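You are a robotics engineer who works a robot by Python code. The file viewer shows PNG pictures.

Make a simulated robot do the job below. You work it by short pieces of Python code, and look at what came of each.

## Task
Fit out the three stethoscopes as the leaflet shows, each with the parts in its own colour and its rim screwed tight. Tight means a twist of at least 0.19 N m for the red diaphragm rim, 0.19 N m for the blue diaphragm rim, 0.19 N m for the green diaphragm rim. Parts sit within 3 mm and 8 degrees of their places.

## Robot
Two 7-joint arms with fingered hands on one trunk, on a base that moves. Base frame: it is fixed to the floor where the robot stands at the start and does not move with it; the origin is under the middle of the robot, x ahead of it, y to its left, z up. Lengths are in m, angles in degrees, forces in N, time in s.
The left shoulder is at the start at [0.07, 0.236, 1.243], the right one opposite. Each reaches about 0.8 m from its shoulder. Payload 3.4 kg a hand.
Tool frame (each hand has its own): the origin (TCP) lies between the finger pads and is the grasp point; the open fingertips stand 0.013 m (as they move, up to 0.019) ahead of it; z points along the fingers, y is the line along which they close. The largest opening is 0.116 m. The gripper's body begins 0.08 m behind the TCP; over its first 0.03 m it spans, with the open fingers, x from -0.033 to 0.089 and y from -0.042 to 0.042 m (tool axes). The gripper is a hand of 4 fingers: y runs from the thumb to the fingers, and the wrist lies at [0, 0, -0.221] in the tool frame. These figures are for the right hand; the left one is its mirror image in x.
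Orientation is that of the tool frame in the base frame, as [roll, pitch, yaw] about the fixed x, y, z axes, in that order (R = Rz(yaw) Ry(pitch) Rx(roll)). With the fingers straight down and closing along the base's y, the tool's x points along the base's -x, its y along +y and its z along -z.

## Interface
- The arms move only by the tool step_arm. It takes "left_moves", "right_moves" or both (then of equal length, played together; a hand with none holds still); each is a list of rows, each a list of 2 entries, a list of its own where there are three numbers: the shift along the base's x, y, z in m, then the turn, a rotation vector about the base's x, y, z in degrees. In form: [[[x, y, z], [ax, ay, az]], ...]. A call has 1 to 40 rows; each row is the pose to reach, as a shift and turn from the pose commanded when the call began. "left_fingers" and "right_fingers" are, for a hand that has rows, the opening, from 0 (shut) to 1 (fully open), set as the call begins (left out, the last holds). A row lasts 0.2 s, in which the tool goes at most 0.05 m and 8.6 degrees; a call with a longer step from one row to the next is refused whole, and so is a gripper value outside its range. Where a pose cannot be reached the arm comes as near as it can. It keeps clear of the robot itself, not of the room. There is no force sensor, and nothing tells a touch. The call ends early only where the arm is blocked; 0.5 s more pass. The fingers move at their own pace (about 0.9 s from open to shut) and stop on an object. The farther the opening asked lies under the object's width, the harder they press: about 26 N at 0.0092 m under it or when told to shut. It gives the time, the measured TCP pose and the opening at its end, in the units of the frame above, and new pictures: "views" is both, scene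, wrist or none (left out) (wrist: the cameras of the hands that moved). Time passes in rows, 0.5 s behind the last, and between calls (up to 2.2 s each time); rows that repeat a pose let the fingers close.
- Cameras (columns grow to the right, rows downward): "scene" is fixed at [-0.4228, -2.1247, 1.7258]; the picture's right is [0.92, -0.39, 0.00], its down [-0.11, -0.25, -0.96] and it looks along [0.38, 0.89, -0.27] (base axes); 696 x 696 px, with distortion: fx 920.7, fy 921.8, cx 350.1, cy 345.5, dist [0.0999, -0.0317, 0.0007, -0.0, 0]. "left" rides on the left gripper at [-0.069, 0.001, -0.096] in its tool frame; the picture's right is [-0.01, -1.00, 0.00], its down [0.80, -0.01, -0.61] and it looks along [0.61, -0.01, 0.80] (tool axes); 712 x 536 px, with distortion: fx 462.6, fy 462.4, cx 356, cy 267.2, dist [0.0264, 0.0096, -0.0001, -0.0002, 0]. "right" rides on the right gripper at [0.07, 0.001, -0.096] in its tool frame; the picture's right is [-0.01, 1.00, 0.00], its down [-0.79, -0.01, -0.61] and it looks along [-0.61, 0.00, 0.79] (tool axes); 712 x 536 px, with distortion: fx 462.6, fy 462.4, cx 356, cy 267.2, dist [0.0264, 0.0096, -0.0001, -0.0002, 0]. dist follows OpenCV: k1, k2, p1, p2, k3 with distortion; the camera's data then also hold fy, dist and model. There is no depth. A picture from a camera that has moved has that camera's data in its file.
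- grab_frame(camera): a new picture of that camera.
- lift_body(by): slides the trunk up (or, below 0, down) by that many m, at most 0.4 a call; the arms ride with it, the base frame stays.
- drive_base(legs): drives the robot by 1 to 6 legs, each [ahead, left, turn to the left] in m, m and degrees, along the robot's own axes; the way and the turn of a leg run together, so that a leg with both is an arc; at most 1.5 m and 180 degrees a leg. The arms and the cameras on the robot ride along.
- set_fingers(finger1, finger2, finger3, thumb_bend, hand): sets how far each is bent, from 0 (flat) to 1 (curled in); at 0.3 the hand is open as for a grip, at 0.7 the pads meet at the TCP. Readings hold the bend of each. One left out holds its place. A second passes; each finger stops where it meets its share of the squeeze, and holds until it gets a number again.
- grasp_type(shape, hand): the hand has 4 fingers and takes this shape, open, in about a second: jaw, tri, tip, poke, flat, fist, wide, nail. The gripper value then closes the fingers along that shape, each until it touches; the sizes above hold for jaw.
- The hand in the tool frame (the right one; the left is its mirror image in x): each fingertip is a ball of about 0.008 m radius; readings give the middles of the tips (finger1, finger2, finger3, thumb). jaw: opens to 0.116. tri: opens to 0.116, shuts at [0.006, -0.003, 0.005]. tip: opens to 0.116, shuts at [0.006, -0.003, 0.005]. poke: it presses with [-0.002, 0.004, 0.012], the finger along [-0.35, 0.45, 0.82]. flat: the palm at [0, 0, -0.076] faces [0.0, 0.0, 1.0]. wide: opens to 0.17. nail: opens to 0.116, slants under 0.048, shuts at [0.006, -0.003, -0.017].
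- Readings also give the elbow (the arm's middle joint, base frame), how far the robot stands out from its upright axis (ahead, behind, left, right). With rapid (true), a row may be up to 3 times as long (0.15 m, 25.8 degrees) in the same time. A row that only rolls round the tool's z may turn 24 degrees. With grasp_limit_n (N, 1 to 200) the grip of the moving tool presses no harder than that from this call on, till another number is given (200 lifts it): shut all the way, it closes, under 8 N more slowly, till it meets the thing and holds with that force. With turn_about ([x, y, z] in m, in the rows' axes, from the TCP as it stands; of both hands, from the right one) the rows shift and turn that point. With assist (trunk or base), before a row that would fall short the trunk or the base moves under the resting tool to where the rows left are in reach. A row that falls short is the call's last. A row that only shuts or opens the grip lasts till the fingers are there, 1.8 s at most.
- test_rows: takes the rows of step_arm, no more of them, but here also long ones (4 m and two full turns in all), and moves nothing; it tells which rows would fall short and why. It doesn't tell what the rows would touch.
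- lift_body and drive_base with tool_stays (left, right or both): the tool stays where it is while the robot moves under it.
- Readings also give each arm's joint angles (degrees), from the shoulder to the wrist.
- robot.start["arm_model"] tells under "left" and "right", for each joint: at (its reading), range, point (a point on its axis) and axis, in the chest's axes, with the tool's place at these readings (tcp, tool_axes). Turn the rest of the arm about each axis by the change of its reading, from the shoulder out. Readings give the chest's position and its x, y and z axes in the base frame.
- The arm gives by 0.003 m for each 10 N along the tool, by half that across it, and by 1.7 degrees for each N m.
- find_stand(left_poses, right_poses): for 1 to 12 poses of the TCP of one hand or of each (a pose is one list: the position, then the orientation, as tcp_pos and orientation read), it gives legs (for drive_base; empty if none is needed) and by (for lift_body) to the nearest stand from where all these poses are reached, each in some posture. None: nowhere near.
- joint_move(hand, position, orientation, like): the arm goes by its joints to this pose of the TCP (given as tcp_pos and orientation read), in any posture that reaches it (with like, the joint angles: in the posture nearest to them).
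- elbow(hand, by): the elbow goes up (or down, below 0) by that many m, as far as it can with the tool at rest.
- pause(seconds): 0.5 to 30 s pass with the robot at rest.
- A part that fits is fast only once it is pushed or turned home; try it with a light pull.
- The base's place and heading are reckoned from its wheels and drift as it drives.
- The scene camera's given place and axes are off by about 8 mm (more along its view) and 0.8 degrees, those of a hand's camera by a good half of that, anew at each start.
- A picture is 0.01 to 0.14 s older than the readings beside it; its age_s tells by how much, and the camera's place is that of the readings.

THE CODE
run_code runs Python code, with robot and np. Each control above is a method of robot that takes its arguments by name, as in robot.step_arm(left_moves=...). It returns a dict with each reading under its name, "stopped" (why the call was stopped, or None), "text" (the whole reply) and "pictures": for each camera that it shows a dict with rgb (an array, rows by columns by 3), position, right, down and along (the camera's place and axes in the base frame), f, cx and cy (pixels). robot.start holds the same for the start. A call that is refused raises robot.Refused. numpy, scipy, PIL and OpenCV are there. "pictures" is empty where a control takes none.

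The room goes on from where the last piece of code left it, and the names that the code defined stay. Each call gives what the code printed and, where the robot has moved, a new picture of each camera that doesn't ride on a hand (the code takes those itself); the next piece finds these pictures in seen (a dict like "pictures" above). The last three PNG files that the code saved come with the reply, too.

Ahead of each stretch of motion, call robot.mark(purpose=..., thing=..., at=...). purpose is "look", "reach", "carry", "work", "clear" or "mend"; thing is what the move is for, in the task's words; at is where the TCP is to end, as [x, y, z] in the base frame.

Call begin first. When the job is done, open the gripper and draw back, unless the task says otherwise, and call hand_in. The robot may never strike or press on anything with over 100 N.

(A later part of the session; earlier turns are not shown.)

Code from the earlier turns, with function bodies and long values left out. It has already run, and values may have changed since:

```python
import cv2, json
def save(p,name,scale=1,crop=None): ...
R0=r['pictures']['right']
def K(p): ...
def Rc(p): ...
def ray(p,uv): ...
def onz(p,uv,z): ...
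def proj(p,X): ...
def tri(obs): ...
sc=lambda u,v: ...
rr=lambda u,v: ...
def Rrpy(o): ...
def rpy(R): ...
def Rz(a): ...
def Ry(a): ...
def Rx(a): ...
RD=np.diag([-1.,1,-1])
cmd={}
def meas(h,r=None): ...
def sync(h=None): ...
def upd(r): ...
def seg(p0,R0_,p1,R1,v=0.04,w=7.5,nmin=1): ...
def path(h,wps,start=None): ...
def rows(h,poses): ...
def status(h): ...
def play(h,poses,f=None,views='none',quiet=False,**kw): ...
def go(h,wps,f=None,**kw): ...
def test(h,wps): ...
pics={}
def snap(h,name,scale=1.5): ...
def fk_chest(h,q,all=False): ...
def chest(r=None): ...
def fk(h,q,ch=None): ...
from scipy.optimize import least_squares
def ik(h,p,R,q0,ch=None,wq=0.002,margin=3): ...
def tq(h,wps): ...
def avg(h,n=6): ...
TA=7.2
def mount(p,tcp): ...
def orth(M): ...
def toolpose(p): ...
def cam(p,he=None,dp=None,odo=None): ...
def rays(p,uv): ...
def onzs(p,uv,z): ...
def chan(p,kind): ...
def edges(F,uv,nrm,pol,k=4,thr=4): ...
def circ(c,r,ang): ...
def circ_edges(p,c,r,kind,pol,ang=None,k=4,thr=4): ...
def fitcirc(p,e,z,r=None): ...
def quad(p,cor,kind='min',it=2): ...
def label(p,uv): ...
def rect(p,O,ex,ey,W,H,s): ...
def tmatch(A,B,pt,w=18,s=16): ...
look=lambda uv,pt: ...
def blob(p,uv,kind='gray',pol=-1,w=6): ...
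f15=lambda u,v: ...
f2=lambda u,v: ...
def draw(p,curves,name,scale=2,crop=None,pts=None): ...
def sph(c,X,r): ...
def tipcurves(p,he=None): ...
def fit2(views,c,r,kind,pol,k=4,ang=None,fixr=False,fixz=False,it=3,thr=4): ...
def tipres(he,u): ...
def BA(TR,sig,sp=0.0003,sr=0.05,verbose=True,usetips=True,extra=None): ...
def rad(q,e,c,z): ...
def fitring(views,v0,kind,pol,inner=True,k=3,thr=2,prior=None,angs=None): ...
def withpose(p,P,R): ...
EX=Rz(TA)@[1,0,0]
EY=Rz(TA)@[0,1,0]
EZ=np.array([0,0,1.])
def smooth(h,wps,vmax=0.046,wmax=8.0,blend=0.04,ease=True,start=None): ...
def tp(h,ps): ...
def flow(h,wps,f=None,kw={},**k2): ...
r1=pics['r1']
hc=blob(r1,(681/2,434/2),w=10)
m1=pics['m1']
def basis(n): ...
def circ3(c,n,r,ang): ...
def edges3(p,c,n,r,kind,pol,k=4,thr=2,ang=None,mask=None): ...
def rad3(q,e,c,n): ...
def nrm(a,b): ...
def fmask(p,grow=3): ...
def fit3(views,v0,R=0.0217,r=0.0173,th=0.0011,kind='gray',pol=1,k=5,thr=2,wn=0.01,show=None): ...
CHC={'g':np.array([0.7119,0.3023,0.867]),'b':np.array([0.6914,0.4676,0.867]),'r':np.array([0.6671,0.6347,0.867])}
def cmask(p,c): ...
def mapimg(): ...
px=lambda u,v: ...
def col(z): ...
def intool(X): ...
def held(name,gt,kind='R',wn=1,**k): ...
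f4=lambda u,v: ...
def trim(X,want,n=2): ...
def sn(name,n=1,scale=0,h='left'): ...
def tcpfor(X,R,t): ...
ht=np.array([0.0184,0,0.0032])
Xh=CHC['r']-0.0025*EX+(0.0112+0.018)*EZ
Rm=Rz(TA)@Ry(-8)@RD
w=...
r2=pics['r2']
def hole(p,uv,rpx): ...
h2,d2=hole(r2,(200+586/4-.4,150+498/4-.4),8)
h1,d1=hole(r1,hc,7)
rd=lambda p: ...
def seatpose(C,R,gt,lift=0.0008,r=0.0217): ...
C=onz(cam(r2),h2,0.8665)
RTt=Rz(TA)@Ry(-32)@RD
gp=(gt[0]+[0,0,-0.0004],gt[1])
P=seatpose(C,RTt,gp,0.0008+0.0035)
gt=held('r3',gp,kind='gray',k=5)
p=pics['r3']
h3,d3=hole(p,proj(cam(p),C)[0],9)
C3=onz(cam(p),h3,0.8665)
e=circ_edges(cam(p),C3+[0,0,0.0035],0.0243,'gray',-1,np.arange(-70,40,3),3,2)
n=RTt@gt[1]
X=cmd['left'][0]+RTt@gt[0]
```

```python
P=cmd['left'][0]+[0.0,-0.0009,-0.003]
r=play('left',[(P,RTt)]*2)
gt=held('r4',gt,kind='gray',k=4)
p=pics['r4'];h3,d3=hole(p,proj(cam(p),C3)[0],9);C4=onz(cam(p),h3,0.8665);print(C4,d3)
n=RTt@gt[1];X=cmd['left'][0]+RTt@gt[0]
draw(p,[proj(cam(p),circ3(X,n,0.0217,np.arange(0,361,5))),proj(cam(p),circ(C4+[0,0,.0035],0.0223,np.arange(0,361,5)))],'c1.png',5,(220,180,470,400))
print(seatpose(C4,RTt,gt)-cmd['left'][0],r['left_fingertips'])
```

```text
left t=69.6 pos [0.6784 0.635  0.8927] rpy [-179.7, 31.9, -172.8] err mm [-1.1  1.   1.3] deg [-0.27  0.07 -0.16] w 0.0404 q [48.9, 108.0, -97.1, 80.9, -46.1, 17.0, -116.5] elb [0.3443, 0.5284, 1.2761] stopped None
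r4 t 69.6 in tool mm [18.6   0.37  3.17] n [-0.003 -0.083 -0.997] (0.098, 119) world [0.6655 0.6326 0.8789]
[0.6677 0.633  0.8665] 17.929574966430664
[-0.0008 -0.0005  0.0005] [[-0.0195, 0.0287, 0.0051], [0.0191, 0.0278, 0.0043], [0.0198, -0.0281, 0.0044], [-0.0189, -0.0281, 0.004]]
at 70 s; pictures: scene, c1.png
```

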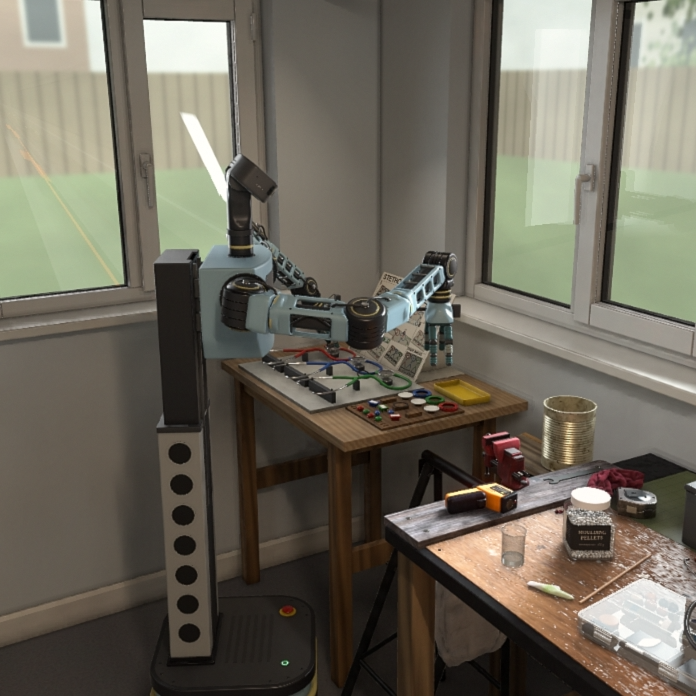

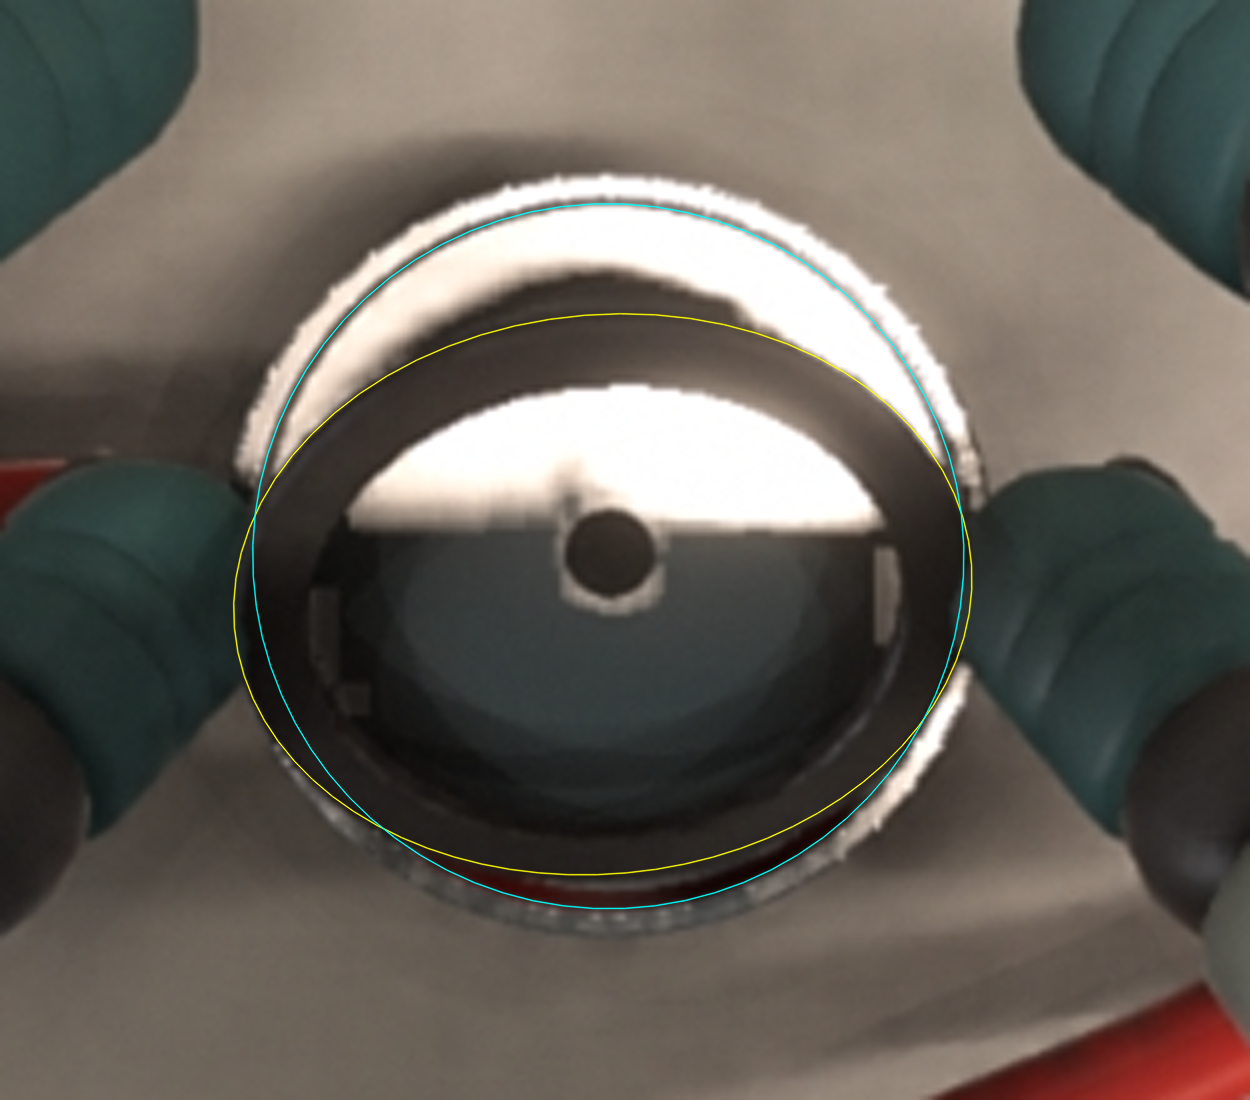

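```python
P=cmd['left'][0]+[-0.0008,-0.0005,0]
r=play('left',[(P,RTt)]*2,quiet=True)
gt=held('r5',gt,kind='gray',k=4)
p=pics['r5'];h3,d3=hole(p,proj(cam(p),C4)[0],9);C4=onz(cam(p),h3,0.8665)
d=seatpose(C4,RTt,gt)-cmd['left'][0];print(C4,d)
if np.linalg.norm(d[:2])<0.0007:
    robot.mark(purpose='clear',thing='gasket for the red stethoscope',at=list(P))
    r=play('left',[(P,RTt)],f=0.47)
    p=sn('r6');save(p,'c1.png',5,(220,180,470,400))
```

```text
r5 t 70.3 in tool mm [19.07  0.27  3.53] n [-0.008 -0.074 -0.997] (0.112, 123) world [0.6645 0.6319 0.8783]
[0.6681 0.633  0.8665] [0.0006 0.0003 0.0009]
left t=71.1 pos [0.6769 0.6336 0.892 ] rpy [-179.7, 31.9, -172.8] err mm [-1.8  0.1  0.6] deg [-0.27  0.07 -0.16] w 0.0542 q [48.6, 108.2, -97.1, 81.3, -46.3, 16.6, -116.2] elb [0.3451, 0.5259, 1.2778] stopped None
at 71 s; pictures: scene, c1.png
```

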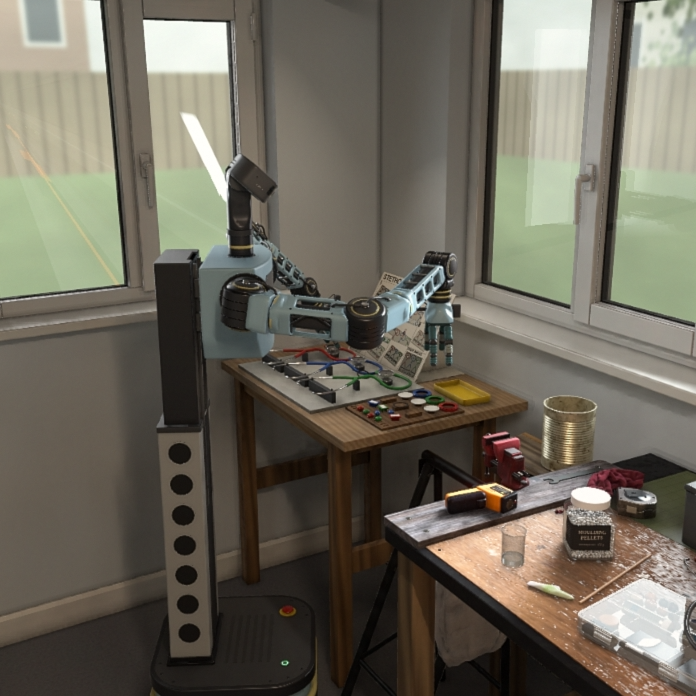

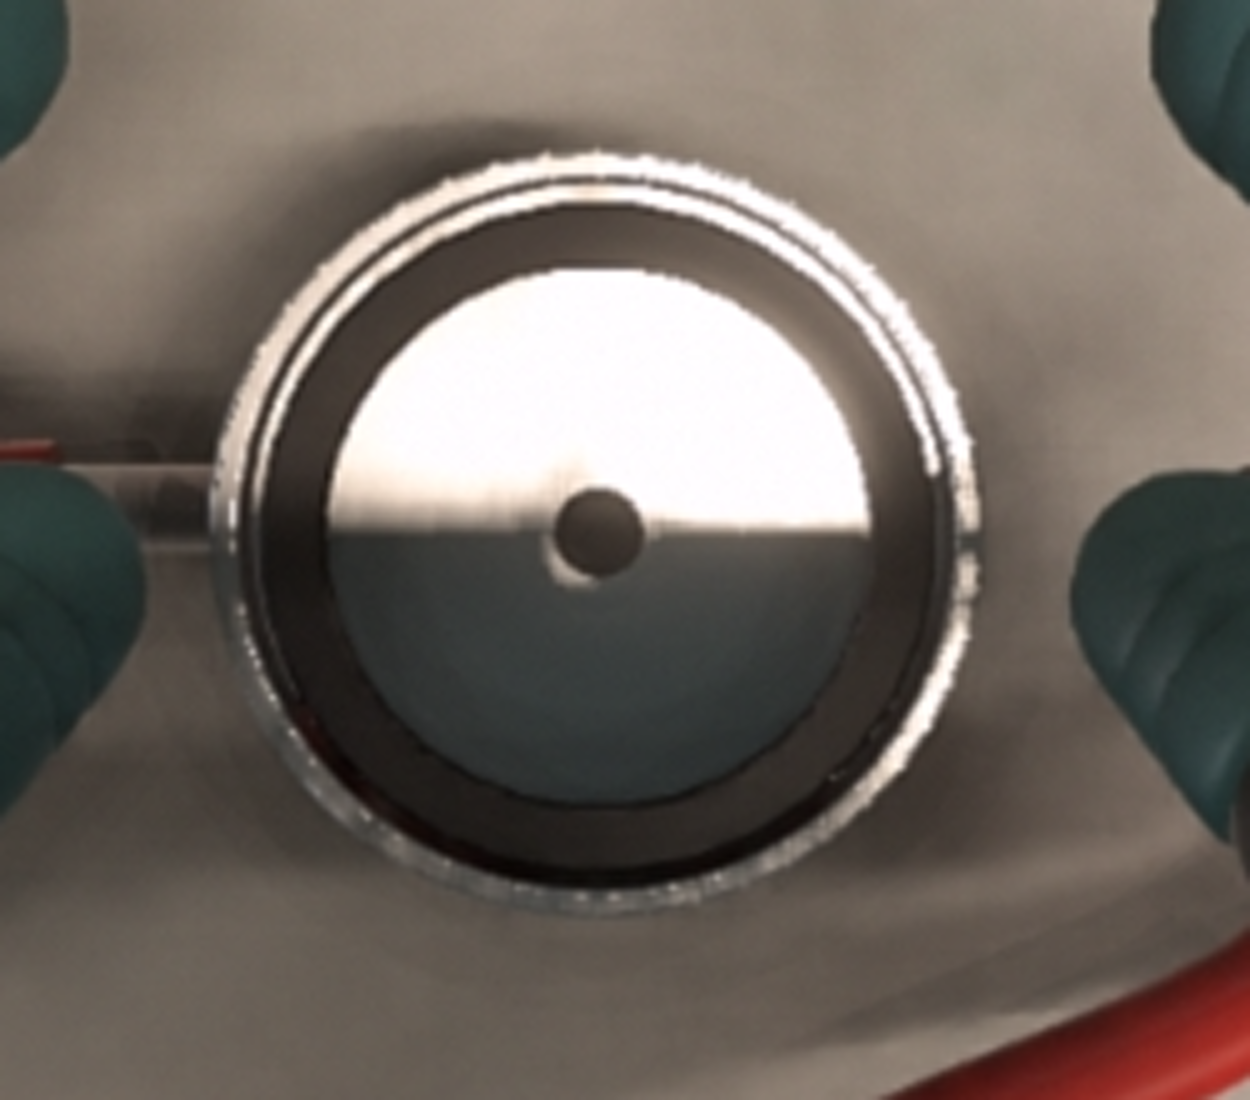

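```python
p=pics['r6'];q=cam(p)
g=fit3([p],np.r_[C4+[0,0,0.0006],0,0],k=4,wn=300);print(g)
h,d=hole(p,proj(q,C4)[0],9);zf=g[0][2]-0.00055;C=onz(q,h,zf);print(C)
for r_,pol in [(0.0243,-1),(0.0229,1),(0.0225,-1)]:
    e=circ_edges(q,C+[0,0,0.0035],r_,'gray',pol,np.arange(-60,60,3),1.5,2);print(r_,len(e),np.median(rad(q,e,C,zf+0.0035)))
CHR_t=C.copy()
save(pics['b7'],'c1.png',2)
```

```text
(array([ 0.6677,  0.6334,  0.8665,  0.    , -0.    ]), 0.115, 157)
[0.6681 0.6334 0.866 ]
0.0243 40 0.024121109435252322
0.0229 40 0.02281360422195714
0.0225 29 0.02217523129709595
at 71 s; pictures: c1.png
```

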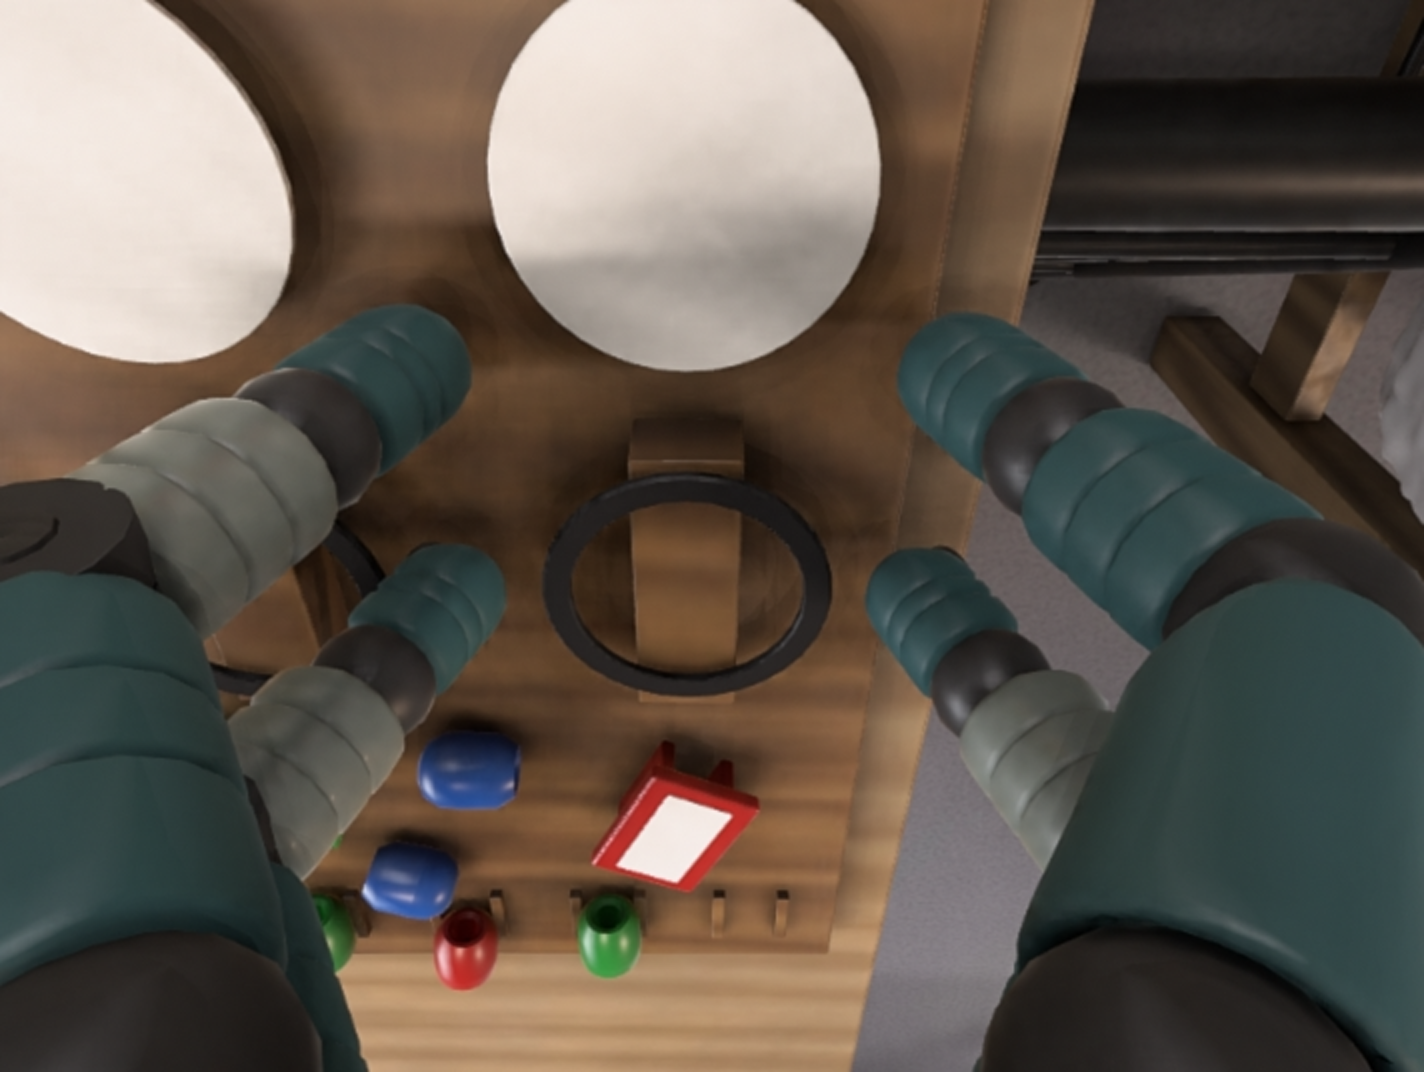

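```python
def shifted(p,d): q=dict(p);q['position']=np.array(p['position'])+d;return q
G0=np.array([0.6495,0.155,0.8395]);vs=[]
for k in ['b0','b1','n1','n2']:
    p=pics[k];c0=G0 if k[0]=='n' else np.array([0.6469,0.1559,0.8415])
    v=fit3([p],np.r_[c0,0,0],kind='R',k=5,wn=3000);print(k,v); vs.append(shifted(p,G0-v[0][:3]))
def fitdisc(views,v0,prior):
    v=np.array(v0);k=6
    for it in range(3):
        E=[(cam(p),edges3(cam(p),v[:3],EZ,v[4],'min',-1,k,6,mask=fmask(p))) for p in views]
        f=lambda u:np.concatenate([(np.min([rad(q,e,u,u[2]+u[3]*t) for t in(-.5,0,.5)],0)-u[4])*1000 for q,e in E]+[(u-v0)*prior])
        s=least_squares(f,v,loss='soft_l1',f_scale=.1,x_scale=1e-3);v=s.x;k=3
    return v,np.median(np.abs(s.fun)),len(s.fun)
D0=np.r_[G0+0.06*EX,0.001,0.0218]
for w_ in (vs,vs[1:],vs[2:]): 
    o=fitdisc(w_,D0,np.array([0,0,0,1e3,0]));print(o,(o[0][:3]-G0)@EX,(o[0][:3]-G0)@EY)
for p in vs: print(fitdisc([p],D0,np.array([0,0,0,1e5,1e6])))
save(R0,'c1.png',8,(430,230,600,350))
```

```text
b0 (array([ 0.6469,  0.1556,  0.8429,  0.    , -0.    ]), 0.094, 168)
b1 (array([ 0.6468,  0.1558,  0.8424,  0.    , -0.    ]), 0.087, 168)
n1 (array([ 0.6496,  0.155 ,  0.8408, -0.    , -0.    ]), 0.078, 174)
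n2 (array([ 0.6492,  0.155 ,  0.8391, -0.    , -0.    ]), 0.063, 176)
(array([0.7089, 0.1623, 0.8397, 0.0003, 0.0218]), np.float64(0.07006419922859011), 329) 0.059882435859402165 -0.00016010546909185045
(array([0.709 , 0.1623, 0.8398, 0.0002, 0.0218]), np.float64(0.03926118523030209), 239) 0.05991774458097347 -0.00022286555225691247
(array([0.709 , 0.1623, 0.8393, 0.001 , 0.0218]), np.float64(0.030307420192915435), 149) 0.05991052531754975 -0.00024009979489954315
(array([0.7089, 0.1627, 0.8389, 0.001 , 0.0218]), np.float64(0.04302579910581833), 95)
(array([0.7088, 0.1627, 0.8385, 0.001 , 0.0218]), np.float64(0.027381664220362673), 95)
(array([0.709 , 0.1623, 0.8393, 0.001 , 0.0218]), np.float64(0.02233678203771884), 74)
(array([0.7089, 0.1623, 0.8392, 0.001 , 0.0218]), np.float64(0.02927161490941764), 80)
at 71 s; pictures: c1.png
```

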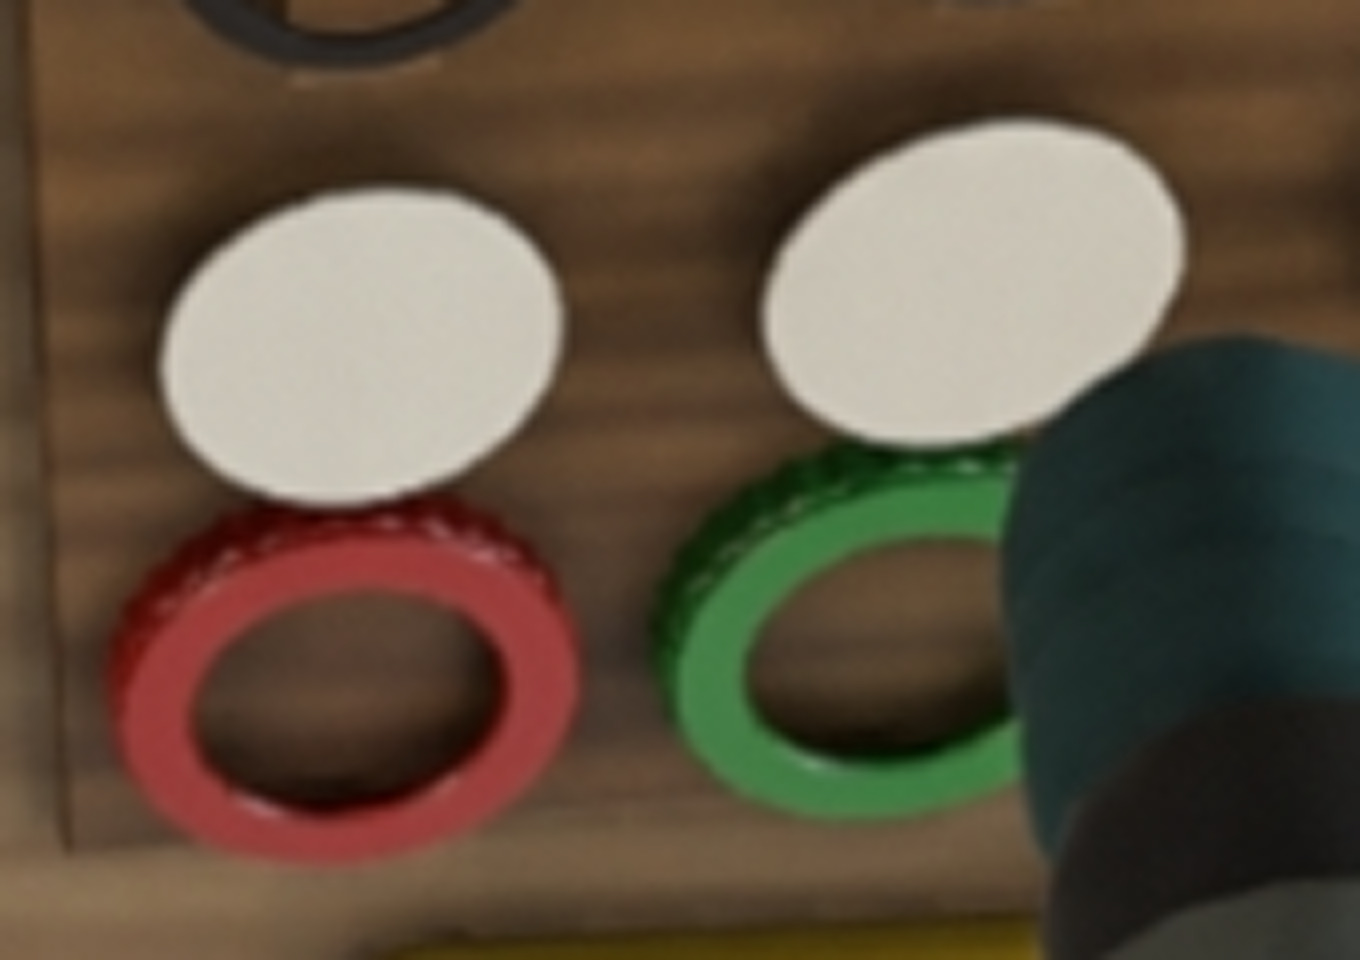

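```python
RP=Rz(TA)@Ry(-6)@RD
D=np.array([0.726,0.032,0.8398]);want=np.array([0.019,0,0.0047])
robot.mark(purpose='reach',thing='diaphragm for the red stethoscope',at=list(tcpfor(D,RP,want)))
P=cmd['left'][0]
w=[(P+[0,-0.015,0.035],Rz(TA)@Ry(-27)@RD),((0.70,0.33,0.925),Rz(TA)@Ry(-14)@RD),(tcpfor(D+[0,0.02,0.045],RP,want),RP),(tcpfor(D+[0,0,0.011],RP,want),RP)]
r=flow('left',w)
def disc(p,v0,wn=300,k=6,show=None): return fit3([p],v0,R=0.0218,r=None,th=0.0009,kind='min',pol=-1,k=k,thr=5,wn=wn,show=show)
p=sn('d1'); g=disc(p,np.r_[D,0,0],k=12,show='c1.png');print(g,intool(g[0]))
```

```text
left t=75.7 pos [0.7419 0.0351 0.8573] rpy [179.9, 6.1, -172.7] err mm [-2.4  0.8 -0.2] deg [ 0.11 -0.09  0.11] w 0.0543 q [49.3, 22.8, -52.2, 69.3, -136.5, 88.9, -29.2] elb [0.5178, 0.2652, 1.0873] stopped None
(array([ 0.7249,  0.0312,  0.841 ,  0.0001, -0.0001]), 0.039, 92) [ 0.0212 -0.0006  0.0143]
at 76 s; pictures: scene, c1.png
```

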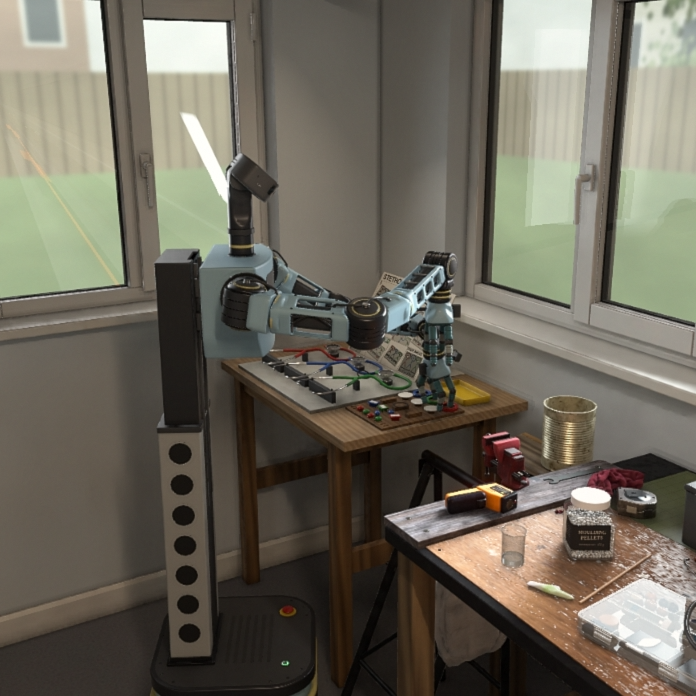

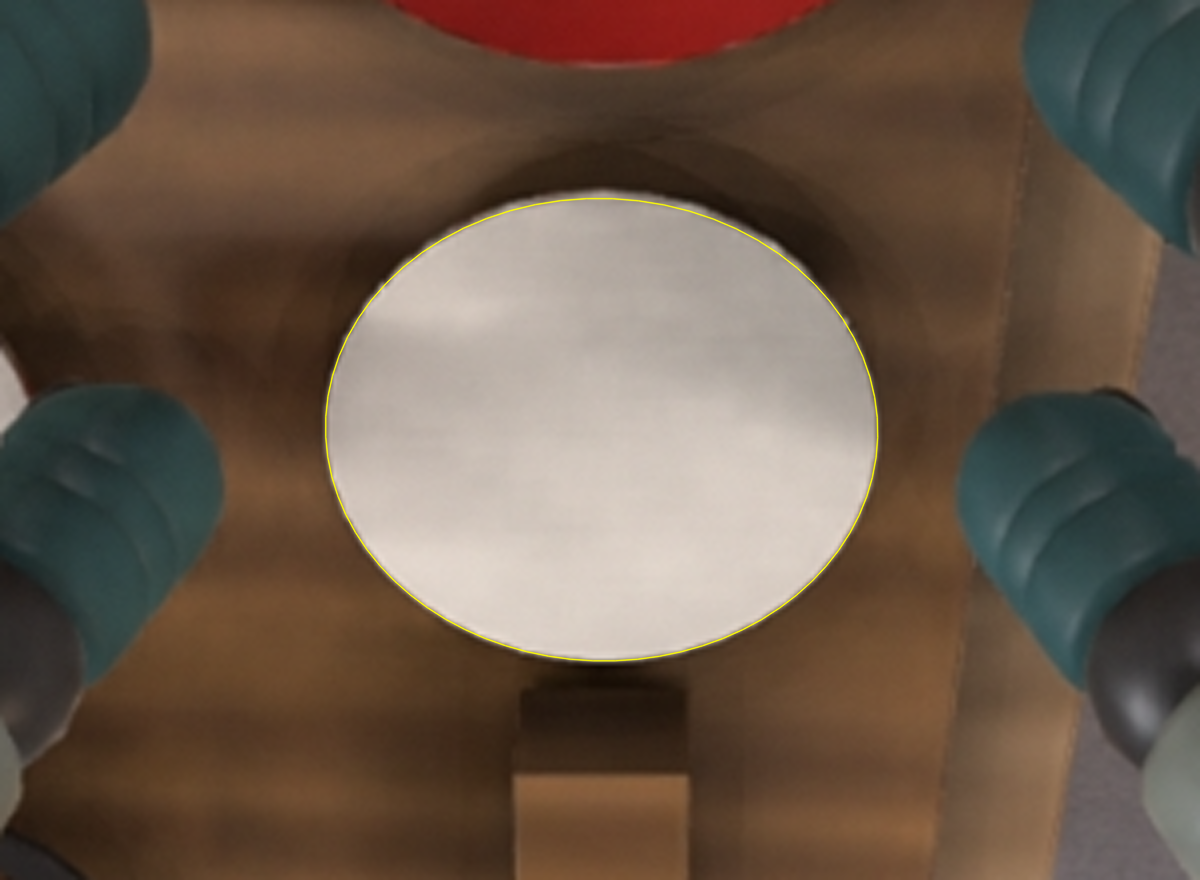

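```python
p=sn('d1'); g=disc(p,g[0]);print(g,intool(g[0]))
X=g[0][:3]-[0,0,0.0004]
P=tcpfor(X,RP,want)
r=play('left',[(P+[0,0,0.004],RP),(P,RP),(P,RP)])
p=sn('d2'); g=disc(p,g[0]);print(g,intool(g[0]))
```

```text
(array([ 0.7249,  0.0312,  0.841 ,  0.0003, -0.0001]), 0.039, 92) [ 0.0212 -0.0006  0.0143]
left t=76.5 pos [0.7401 0.0341 0.8475] rpy [179.9, 6.1, -172.7] err mm [-3.1  0.6  0.2] deg [ 0.11 -0.09  0.11] w 0.0543 q [48.8, 22.3, -52.7, 68.0, -136.9, 87.5, -29.3] elb [0.5178, 0.2606, 1.0857] stopped None
(array([ 0.7247,  0.0315,  0.8407,  0.0005, -0.0002]), 0.051, 92) [0.0192 0.0003 0.0046]
at 77 s; pictures: scene
```

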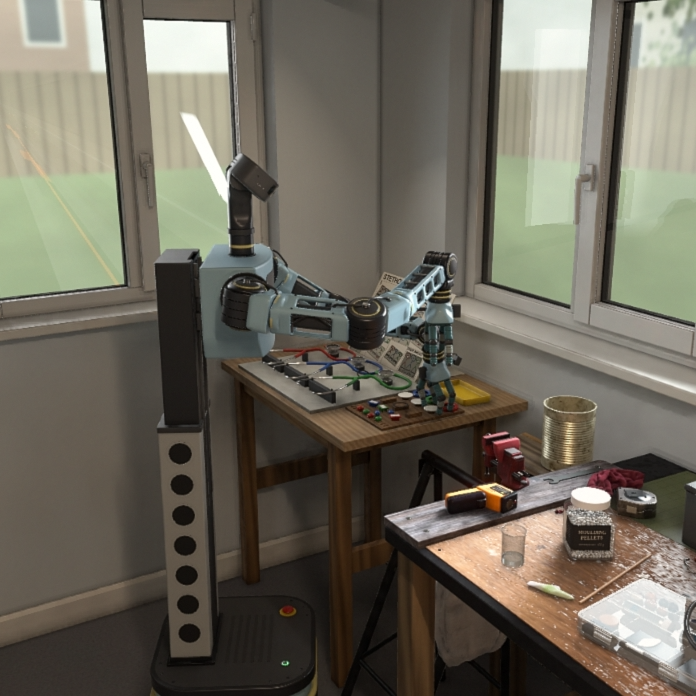

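```python
def heldd(name,gt,**k): return held(name,gt,kind='min',R=0.0218,r=None,th=0.0009,pol=-1,thr=4,**k)
gt=(intool(g[0]),RP.T@EZ)
r=play('left',[cmd['left']],f=0.345,grasp_limit_n=2);print(r['left_fingertips'])
gt=heldd('d3',gt)
robot.mark(purpose='carry',thing='diaphragm for the red stethoscope',at=[0.678,0.634,0.891])
r=play('left',[(cmd['left'][0]+[0,0,z],RP) for z in (0.003,0.007,0.012)]); print(r['left_fingertips'])
gt=heldd('d4',gt,show='c1.png')
```

```text
left t=77.9 pos [0.7401 0.034  0.8476] rpy [179.9, 6.1, -172.7] err mm [-3.1  0.5  0.3] deg [ 0.11 -0.09  0.11] w 0.0391 q [48.8, 22.3, -52.7, 68.0, -136.9, 87.5, -29.3] elb [0.5178, 0.2606, 1.0857] stopped None
[[-0.0186, 0.0291, 0.0042], [0.019, 0.0291, 0.0047], [0.0191, -0.0292, 0.0057], [-0.0184, -0.0283, 0.0053]]
d3 t 77.9 in tool mm [19.91 -0.02  4.82] n [-0.114 -0.002 -0.993] (0.041, 78) world [0.724  0.0311 0.8404]
left t=79.0 pos [0.7406 0.033  0.8593] rpy [180.0, 6.1, -172.7] err mm [-2.6 -0.5  0. ] deg [ 0.01 -0.1   0.1 ] w 0.0411 q [49.5, 22.8, -52.4, 69.5, -136.3, 89.1, -28.9] elb [0.5191, 0.2651, 1.0882] stopped None
[[-0.0186, 0.0291, 0.0042], [0.0188, 0.0288, 0.0037], [0.0188, -0.0282, 0.0038], [-0.0198, -0.0276, 0.0034]]
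d4 t 79.0 in tool mm [20.08  0.28  4.66] n [-0.114 -0.01  -0.993] (0.037, 78) world [0.7238 0.0314 0.8525]
at 79 s; pictures: scene, c1.png
```

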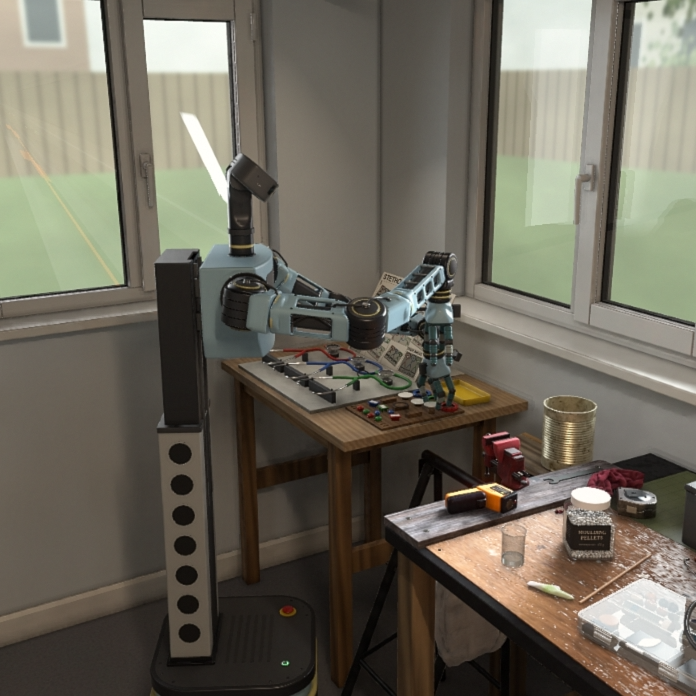

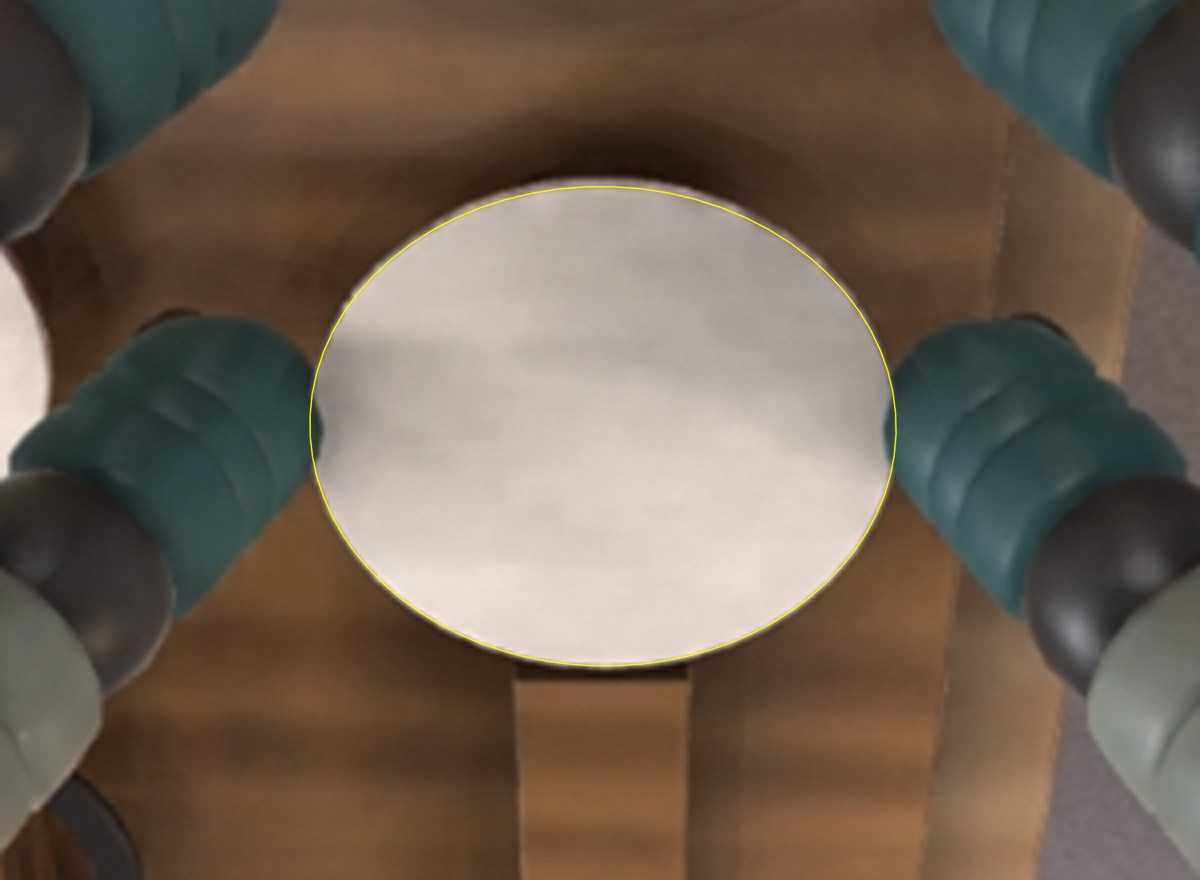

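```python
def carry_tilted(Cc,gt,R0p,via,lift=0.006):
    Pf=seatpose(Cc,RTt,gt,lift); Xf=Pf+RTt@gt[0]; X0=cmd['left'][0]+cmd['left'][1]@gt[0]
    Rr=lambda a:Rz(TA)@Ry(a)@RD
    w=[(tcpfor([X0[0]-0.002,X0[1]+0.035,0.903],Rr(R0p-3),gt[0]),Rr(R0p-3))]
    w+=[(tcpfor(v,Rr(a),gt[0]),Rr(a)) for v,a in via]
    w+=[(tcpfor(Xf+[0,-0.03,0.022],Rr(-30),gt[0]),Rr(-30)),(Pf,RTt)]
    ps=smooth('left',w); ps.append(ps[-1]); t=tp('left',ps)
    if not t.startswith('every'): raise Exception(t)
    return play('left',ps)
Cd=CHR_t+[0,0,0.0012]
r=carry_tilted(Cd,gt,-6,[((0.675,0.40,0.915),-16)])
gt=heldd('d5',gt,k=5)
p=pics['d5'];q=cam(p);n=RTt@gt[1];X=cmd['left'][0]+RTt@gt[0]
e=circ_edges(q,CHR_t+[0,0,0.0035],0.0241,'gray',-1,np.arange(-75,76,3),6,4);L=fitcirc(q,e,CHR_t[2]+0.0035,0.0241);print(L,len(e),fitcirc(q,e,CHR_t[2]+0.0035))
draw(p,[proj(q,circ3(X,n,0.0218,np.arange(0,361,5))),proj(q,circ(L[0],0.0241,np.arange(0,361,5)))],'c1.png',5,(220,180,470,400),e)
```

```text
left t=83.4 pos [0.6785 0.6353 0.8962] rpy [-179.8, 32.0, -172.8] err mm [-2.1  0.7 -1.4] deg [-0.17 -0.02 -0.11] w 0.0407 q [48.3, 108.3, -96.3, 81.2, -46.3, 17.0, -116.1] elb [0.3456, 0.5282, 1.2797] stopped None
d5 t 83.4 in tool mm [20.75  0.57  3.66] n [-0.062  0.029 -0.998] (0.096, 64) world [0.665  0.6333 0.8835]
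(array([0.6681, 0.6334, 0.8695]), 0.0241, np.float64(0.2070087575756479)) 46 (array([0.6698, 0.6329, 0.8695]), np.float64(0.022500275751663475), np.float64(0.22249157117958454))
at 83 s; pictures: scene, c1.png
```

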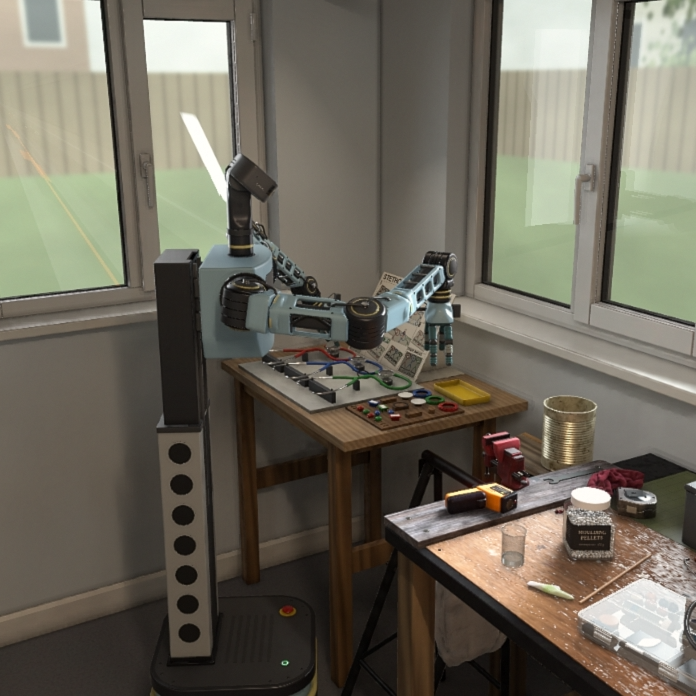

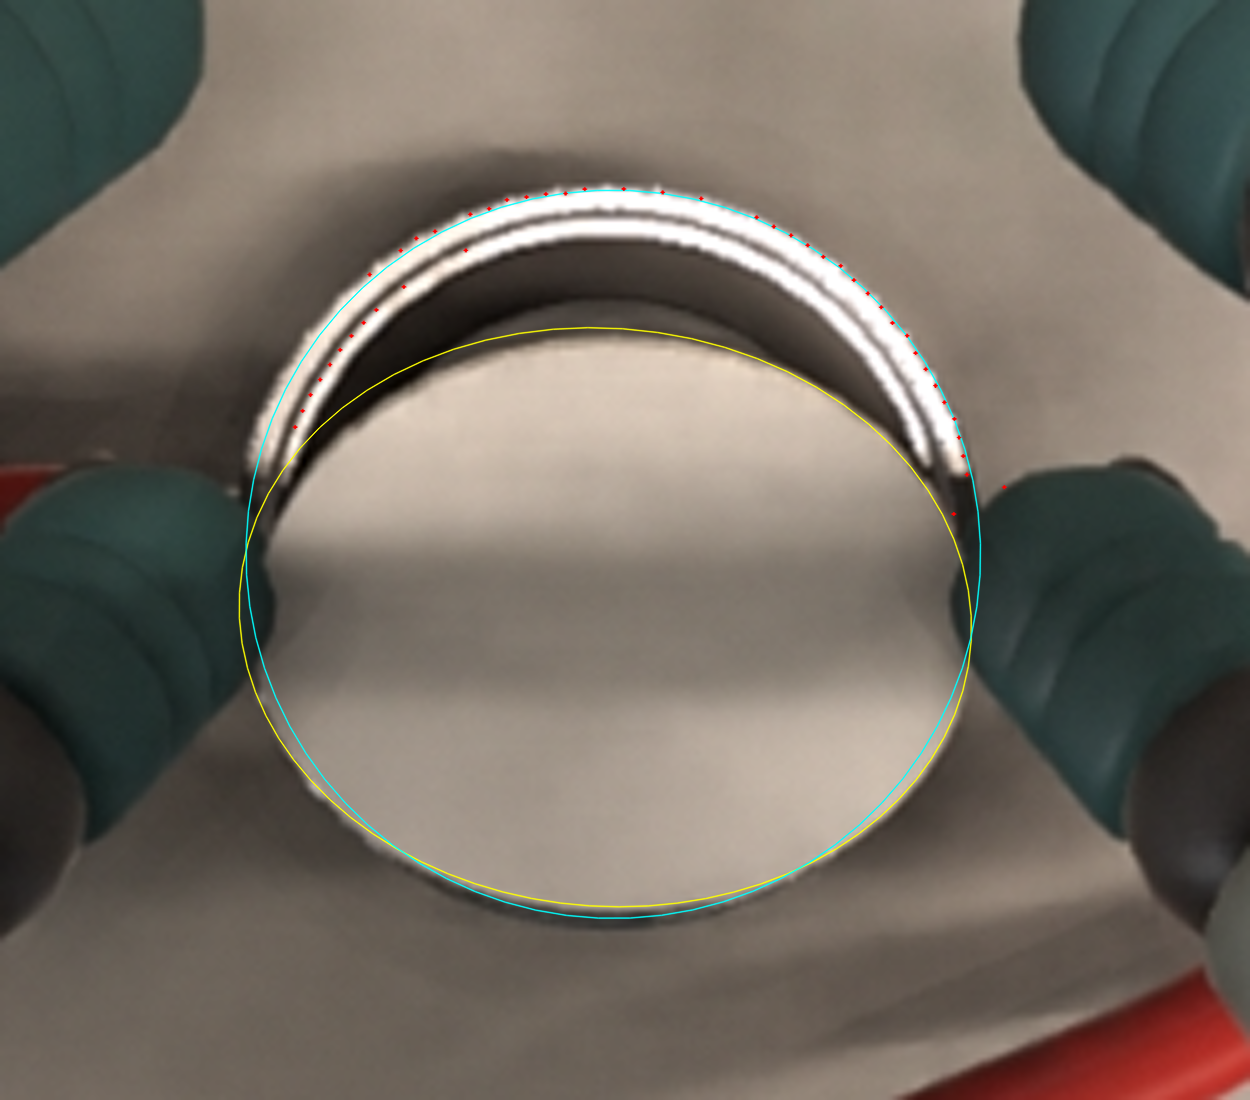

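```python
def chestarc(p,C,show=None,k=3,amax=62):
    q=cam(p);c=np.array(C,float)
    for it in range(3):
        ang=np.arange(-amax,amax+1,2)+TA
        e1=circ_edges(q,c+[0,0,0.0011],0.0217,'gray',1,ang,k,8);e2=circ_edges(q,c+[0,0,0.0035],0.0241,'gray',-1,ang,k,5)
        f=lambda u:np.r_[rad(q,e1,u,c[2]+0.0011)-0.0217,rad(q,e2,u,c[2]+0.0035)-0.0241]*1000
        s=least_squares(f,c[:2],loss='cauchy',f_scale=0.15,x_scale=1e-3);c[:2]=s.x;k=2
    return c,np.median(np.abs(s.fun)),len(e1),len(e2),np.median(s.fun[:len(e1)]),np.median(s.fun[len(e1):])
print(chestarc(pics['r6'],CHR_t),CHR_t)
o=chestarc(p,CHR_t);print(o);Cn=o[0]
def refit(p,gt,k=2,wn=3):
    P,R=p['cmd'];n=R@gt[1];n=n/n[2]
    g=fit3([p],np.r_[P+R@gt[0],n[0],n[1]],R=0.0218,r=None,th=0.0009,kind='min',pol=-1,k=k,thr=4,wn=wn);o=(R.T@(g[0][:3]-P),R.T@nrm(*g[0][3:]));print(np.round(o[0]*1e3,2),o[1],g[1:]);return o
gt=refit(p,(np.array([0.0206,0.0002,0.0043]),np.array([-0.114,-0.01,-0.993])))
n=RTt@gt[1];X=cmd['left'][0]+RTt@gt[0]
draw(p,[proj(q,circ3(X,n,0.0218,np.arange(0,361,5))),proj(q,circ(Cn+[0,0,0.0035],0.0241,np.arange(0,361,5)))],'c1.png',5,(220,180,470,400))
print(seatpose(Cn+[0,0,0.0012],RTt,gt)-cmd['left'][0])
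```

```text
(array([0.668 , 0.6334, 0.866 ]), np.float64(0.2254202512845544), 63, 63, np.float64(-0.3435834673744323), np.float64(0.09319685468058697)) [0.6681 0.6334 0.866 ]
(array([0.6681, 0.6337, 0.866 ]), np.float64(0.2172623014390536), 57, 63, np.float64(-0.490845608031594), np.float64(0.0730462249360353))
[21.04  0.54  4.06] [-0.0714  0.0276 -0.9971] (0.106, 63)
[ 0.0007  0.0004 -0.0044]
at 83 s; pictures: c1.png
```

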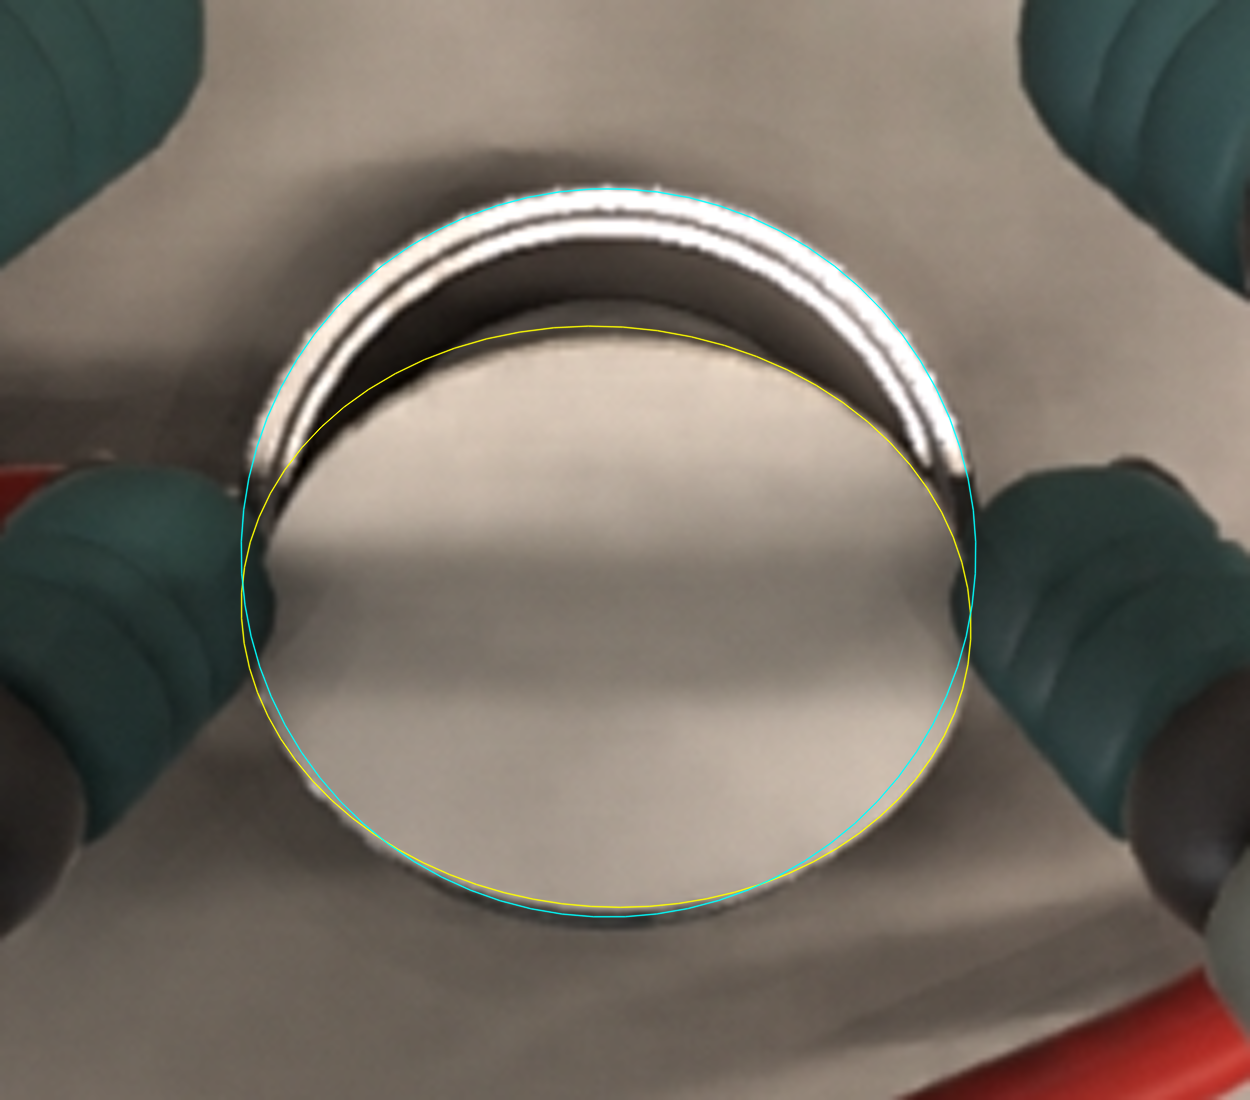

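```python
def refit(p,gt,k=2.5,wn=3):
    P,R=p['cmd'];n=R@gt[1];n=n/n[2]
    g=fit3([p],np.r_[P+R@gt[0]+nrm(n[0],n[1])*0.00045,n[0],n[1]],R=0.02175,r=None,th=0.0,kind='min',pol=-1,k=k,thr=4,wn=wn);n=nrm(*g[0][3:]);o=(R.T@(g[0][:3]-n*0.00045-P),R.T@n);print(np.round(o[0]*1e3,2),o[1],g[1:]);return o
gt=refit(p,(np.array([0.0212,0.0002,0.0046]),np.array([-0.114,-0.01,-0.993])))
P=seatpose(Cn+[0,0,0.0012],RTt,gt);print(P-cmd['left'][0])
r=play('left',[(P,RTt)]*2)
p=sn('d6');q=cam(p);gt=refit(p,gt);o=chestarc(p,Cn);print(o);Cn=o[0]
d=seatpose(Cn+[0,0,0.0012],RTt,gt)-cmd['left'][0];print(d)
n=RTt@gt[1];X=cmd['left'][0]+RTt@gt[0]
draw(p,[proj(q,circ3(X+n*0.00045,n,0.0218,np.arange(0,361,5))),proj(q,circ(Cn+[0,0,0.0035],0.0241,np.arange(0,361,5)))],'c1.png',5,(220,180,470,400))
if np.linalg.norm(d[:2])<0.0007:
    robot.mark(purpose='clear',thing='diaphragm for the red stethoscope',at=list(P))
    r=play('left',[(P,RTt)],f=0.47)
    p=sn('d7');save(p,'c2.png',5,(220,180,470,400))
```

```text
[21.4   0.15  4.25] [-0.0674 -0.0031 -0.9977] (0.072, 67)
[ 0.0009  0.0006 -0.0039]
left t=84.5 pos [0.6793 0.6334 0.8935] rpy [-179.8, 32.0, -172.8] err mm [-2.1 -1.9 -0.2] deg [-0.17 -0.02 -0.11] w 0.0407 q [48.7, 107.9, -96.9, 80.8, -45.8, 16.8, -116.5] elb [0.345, 0.5283, 1.2793] stopped None
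[21.36  0.2   4.6 ] [-0.1674  0.0089 -0.9858] (0.056, 80)
(array([0.6678, 0.6347, 0.866 ]), np.float64(0.11808367902975056), 63, 55, np.float64(-0.05766595027557192), np.float64(0.481458198352297))
[ 0.0004  0.001  -0.0017]
at 84 s; pictures: scene, c1.png
```

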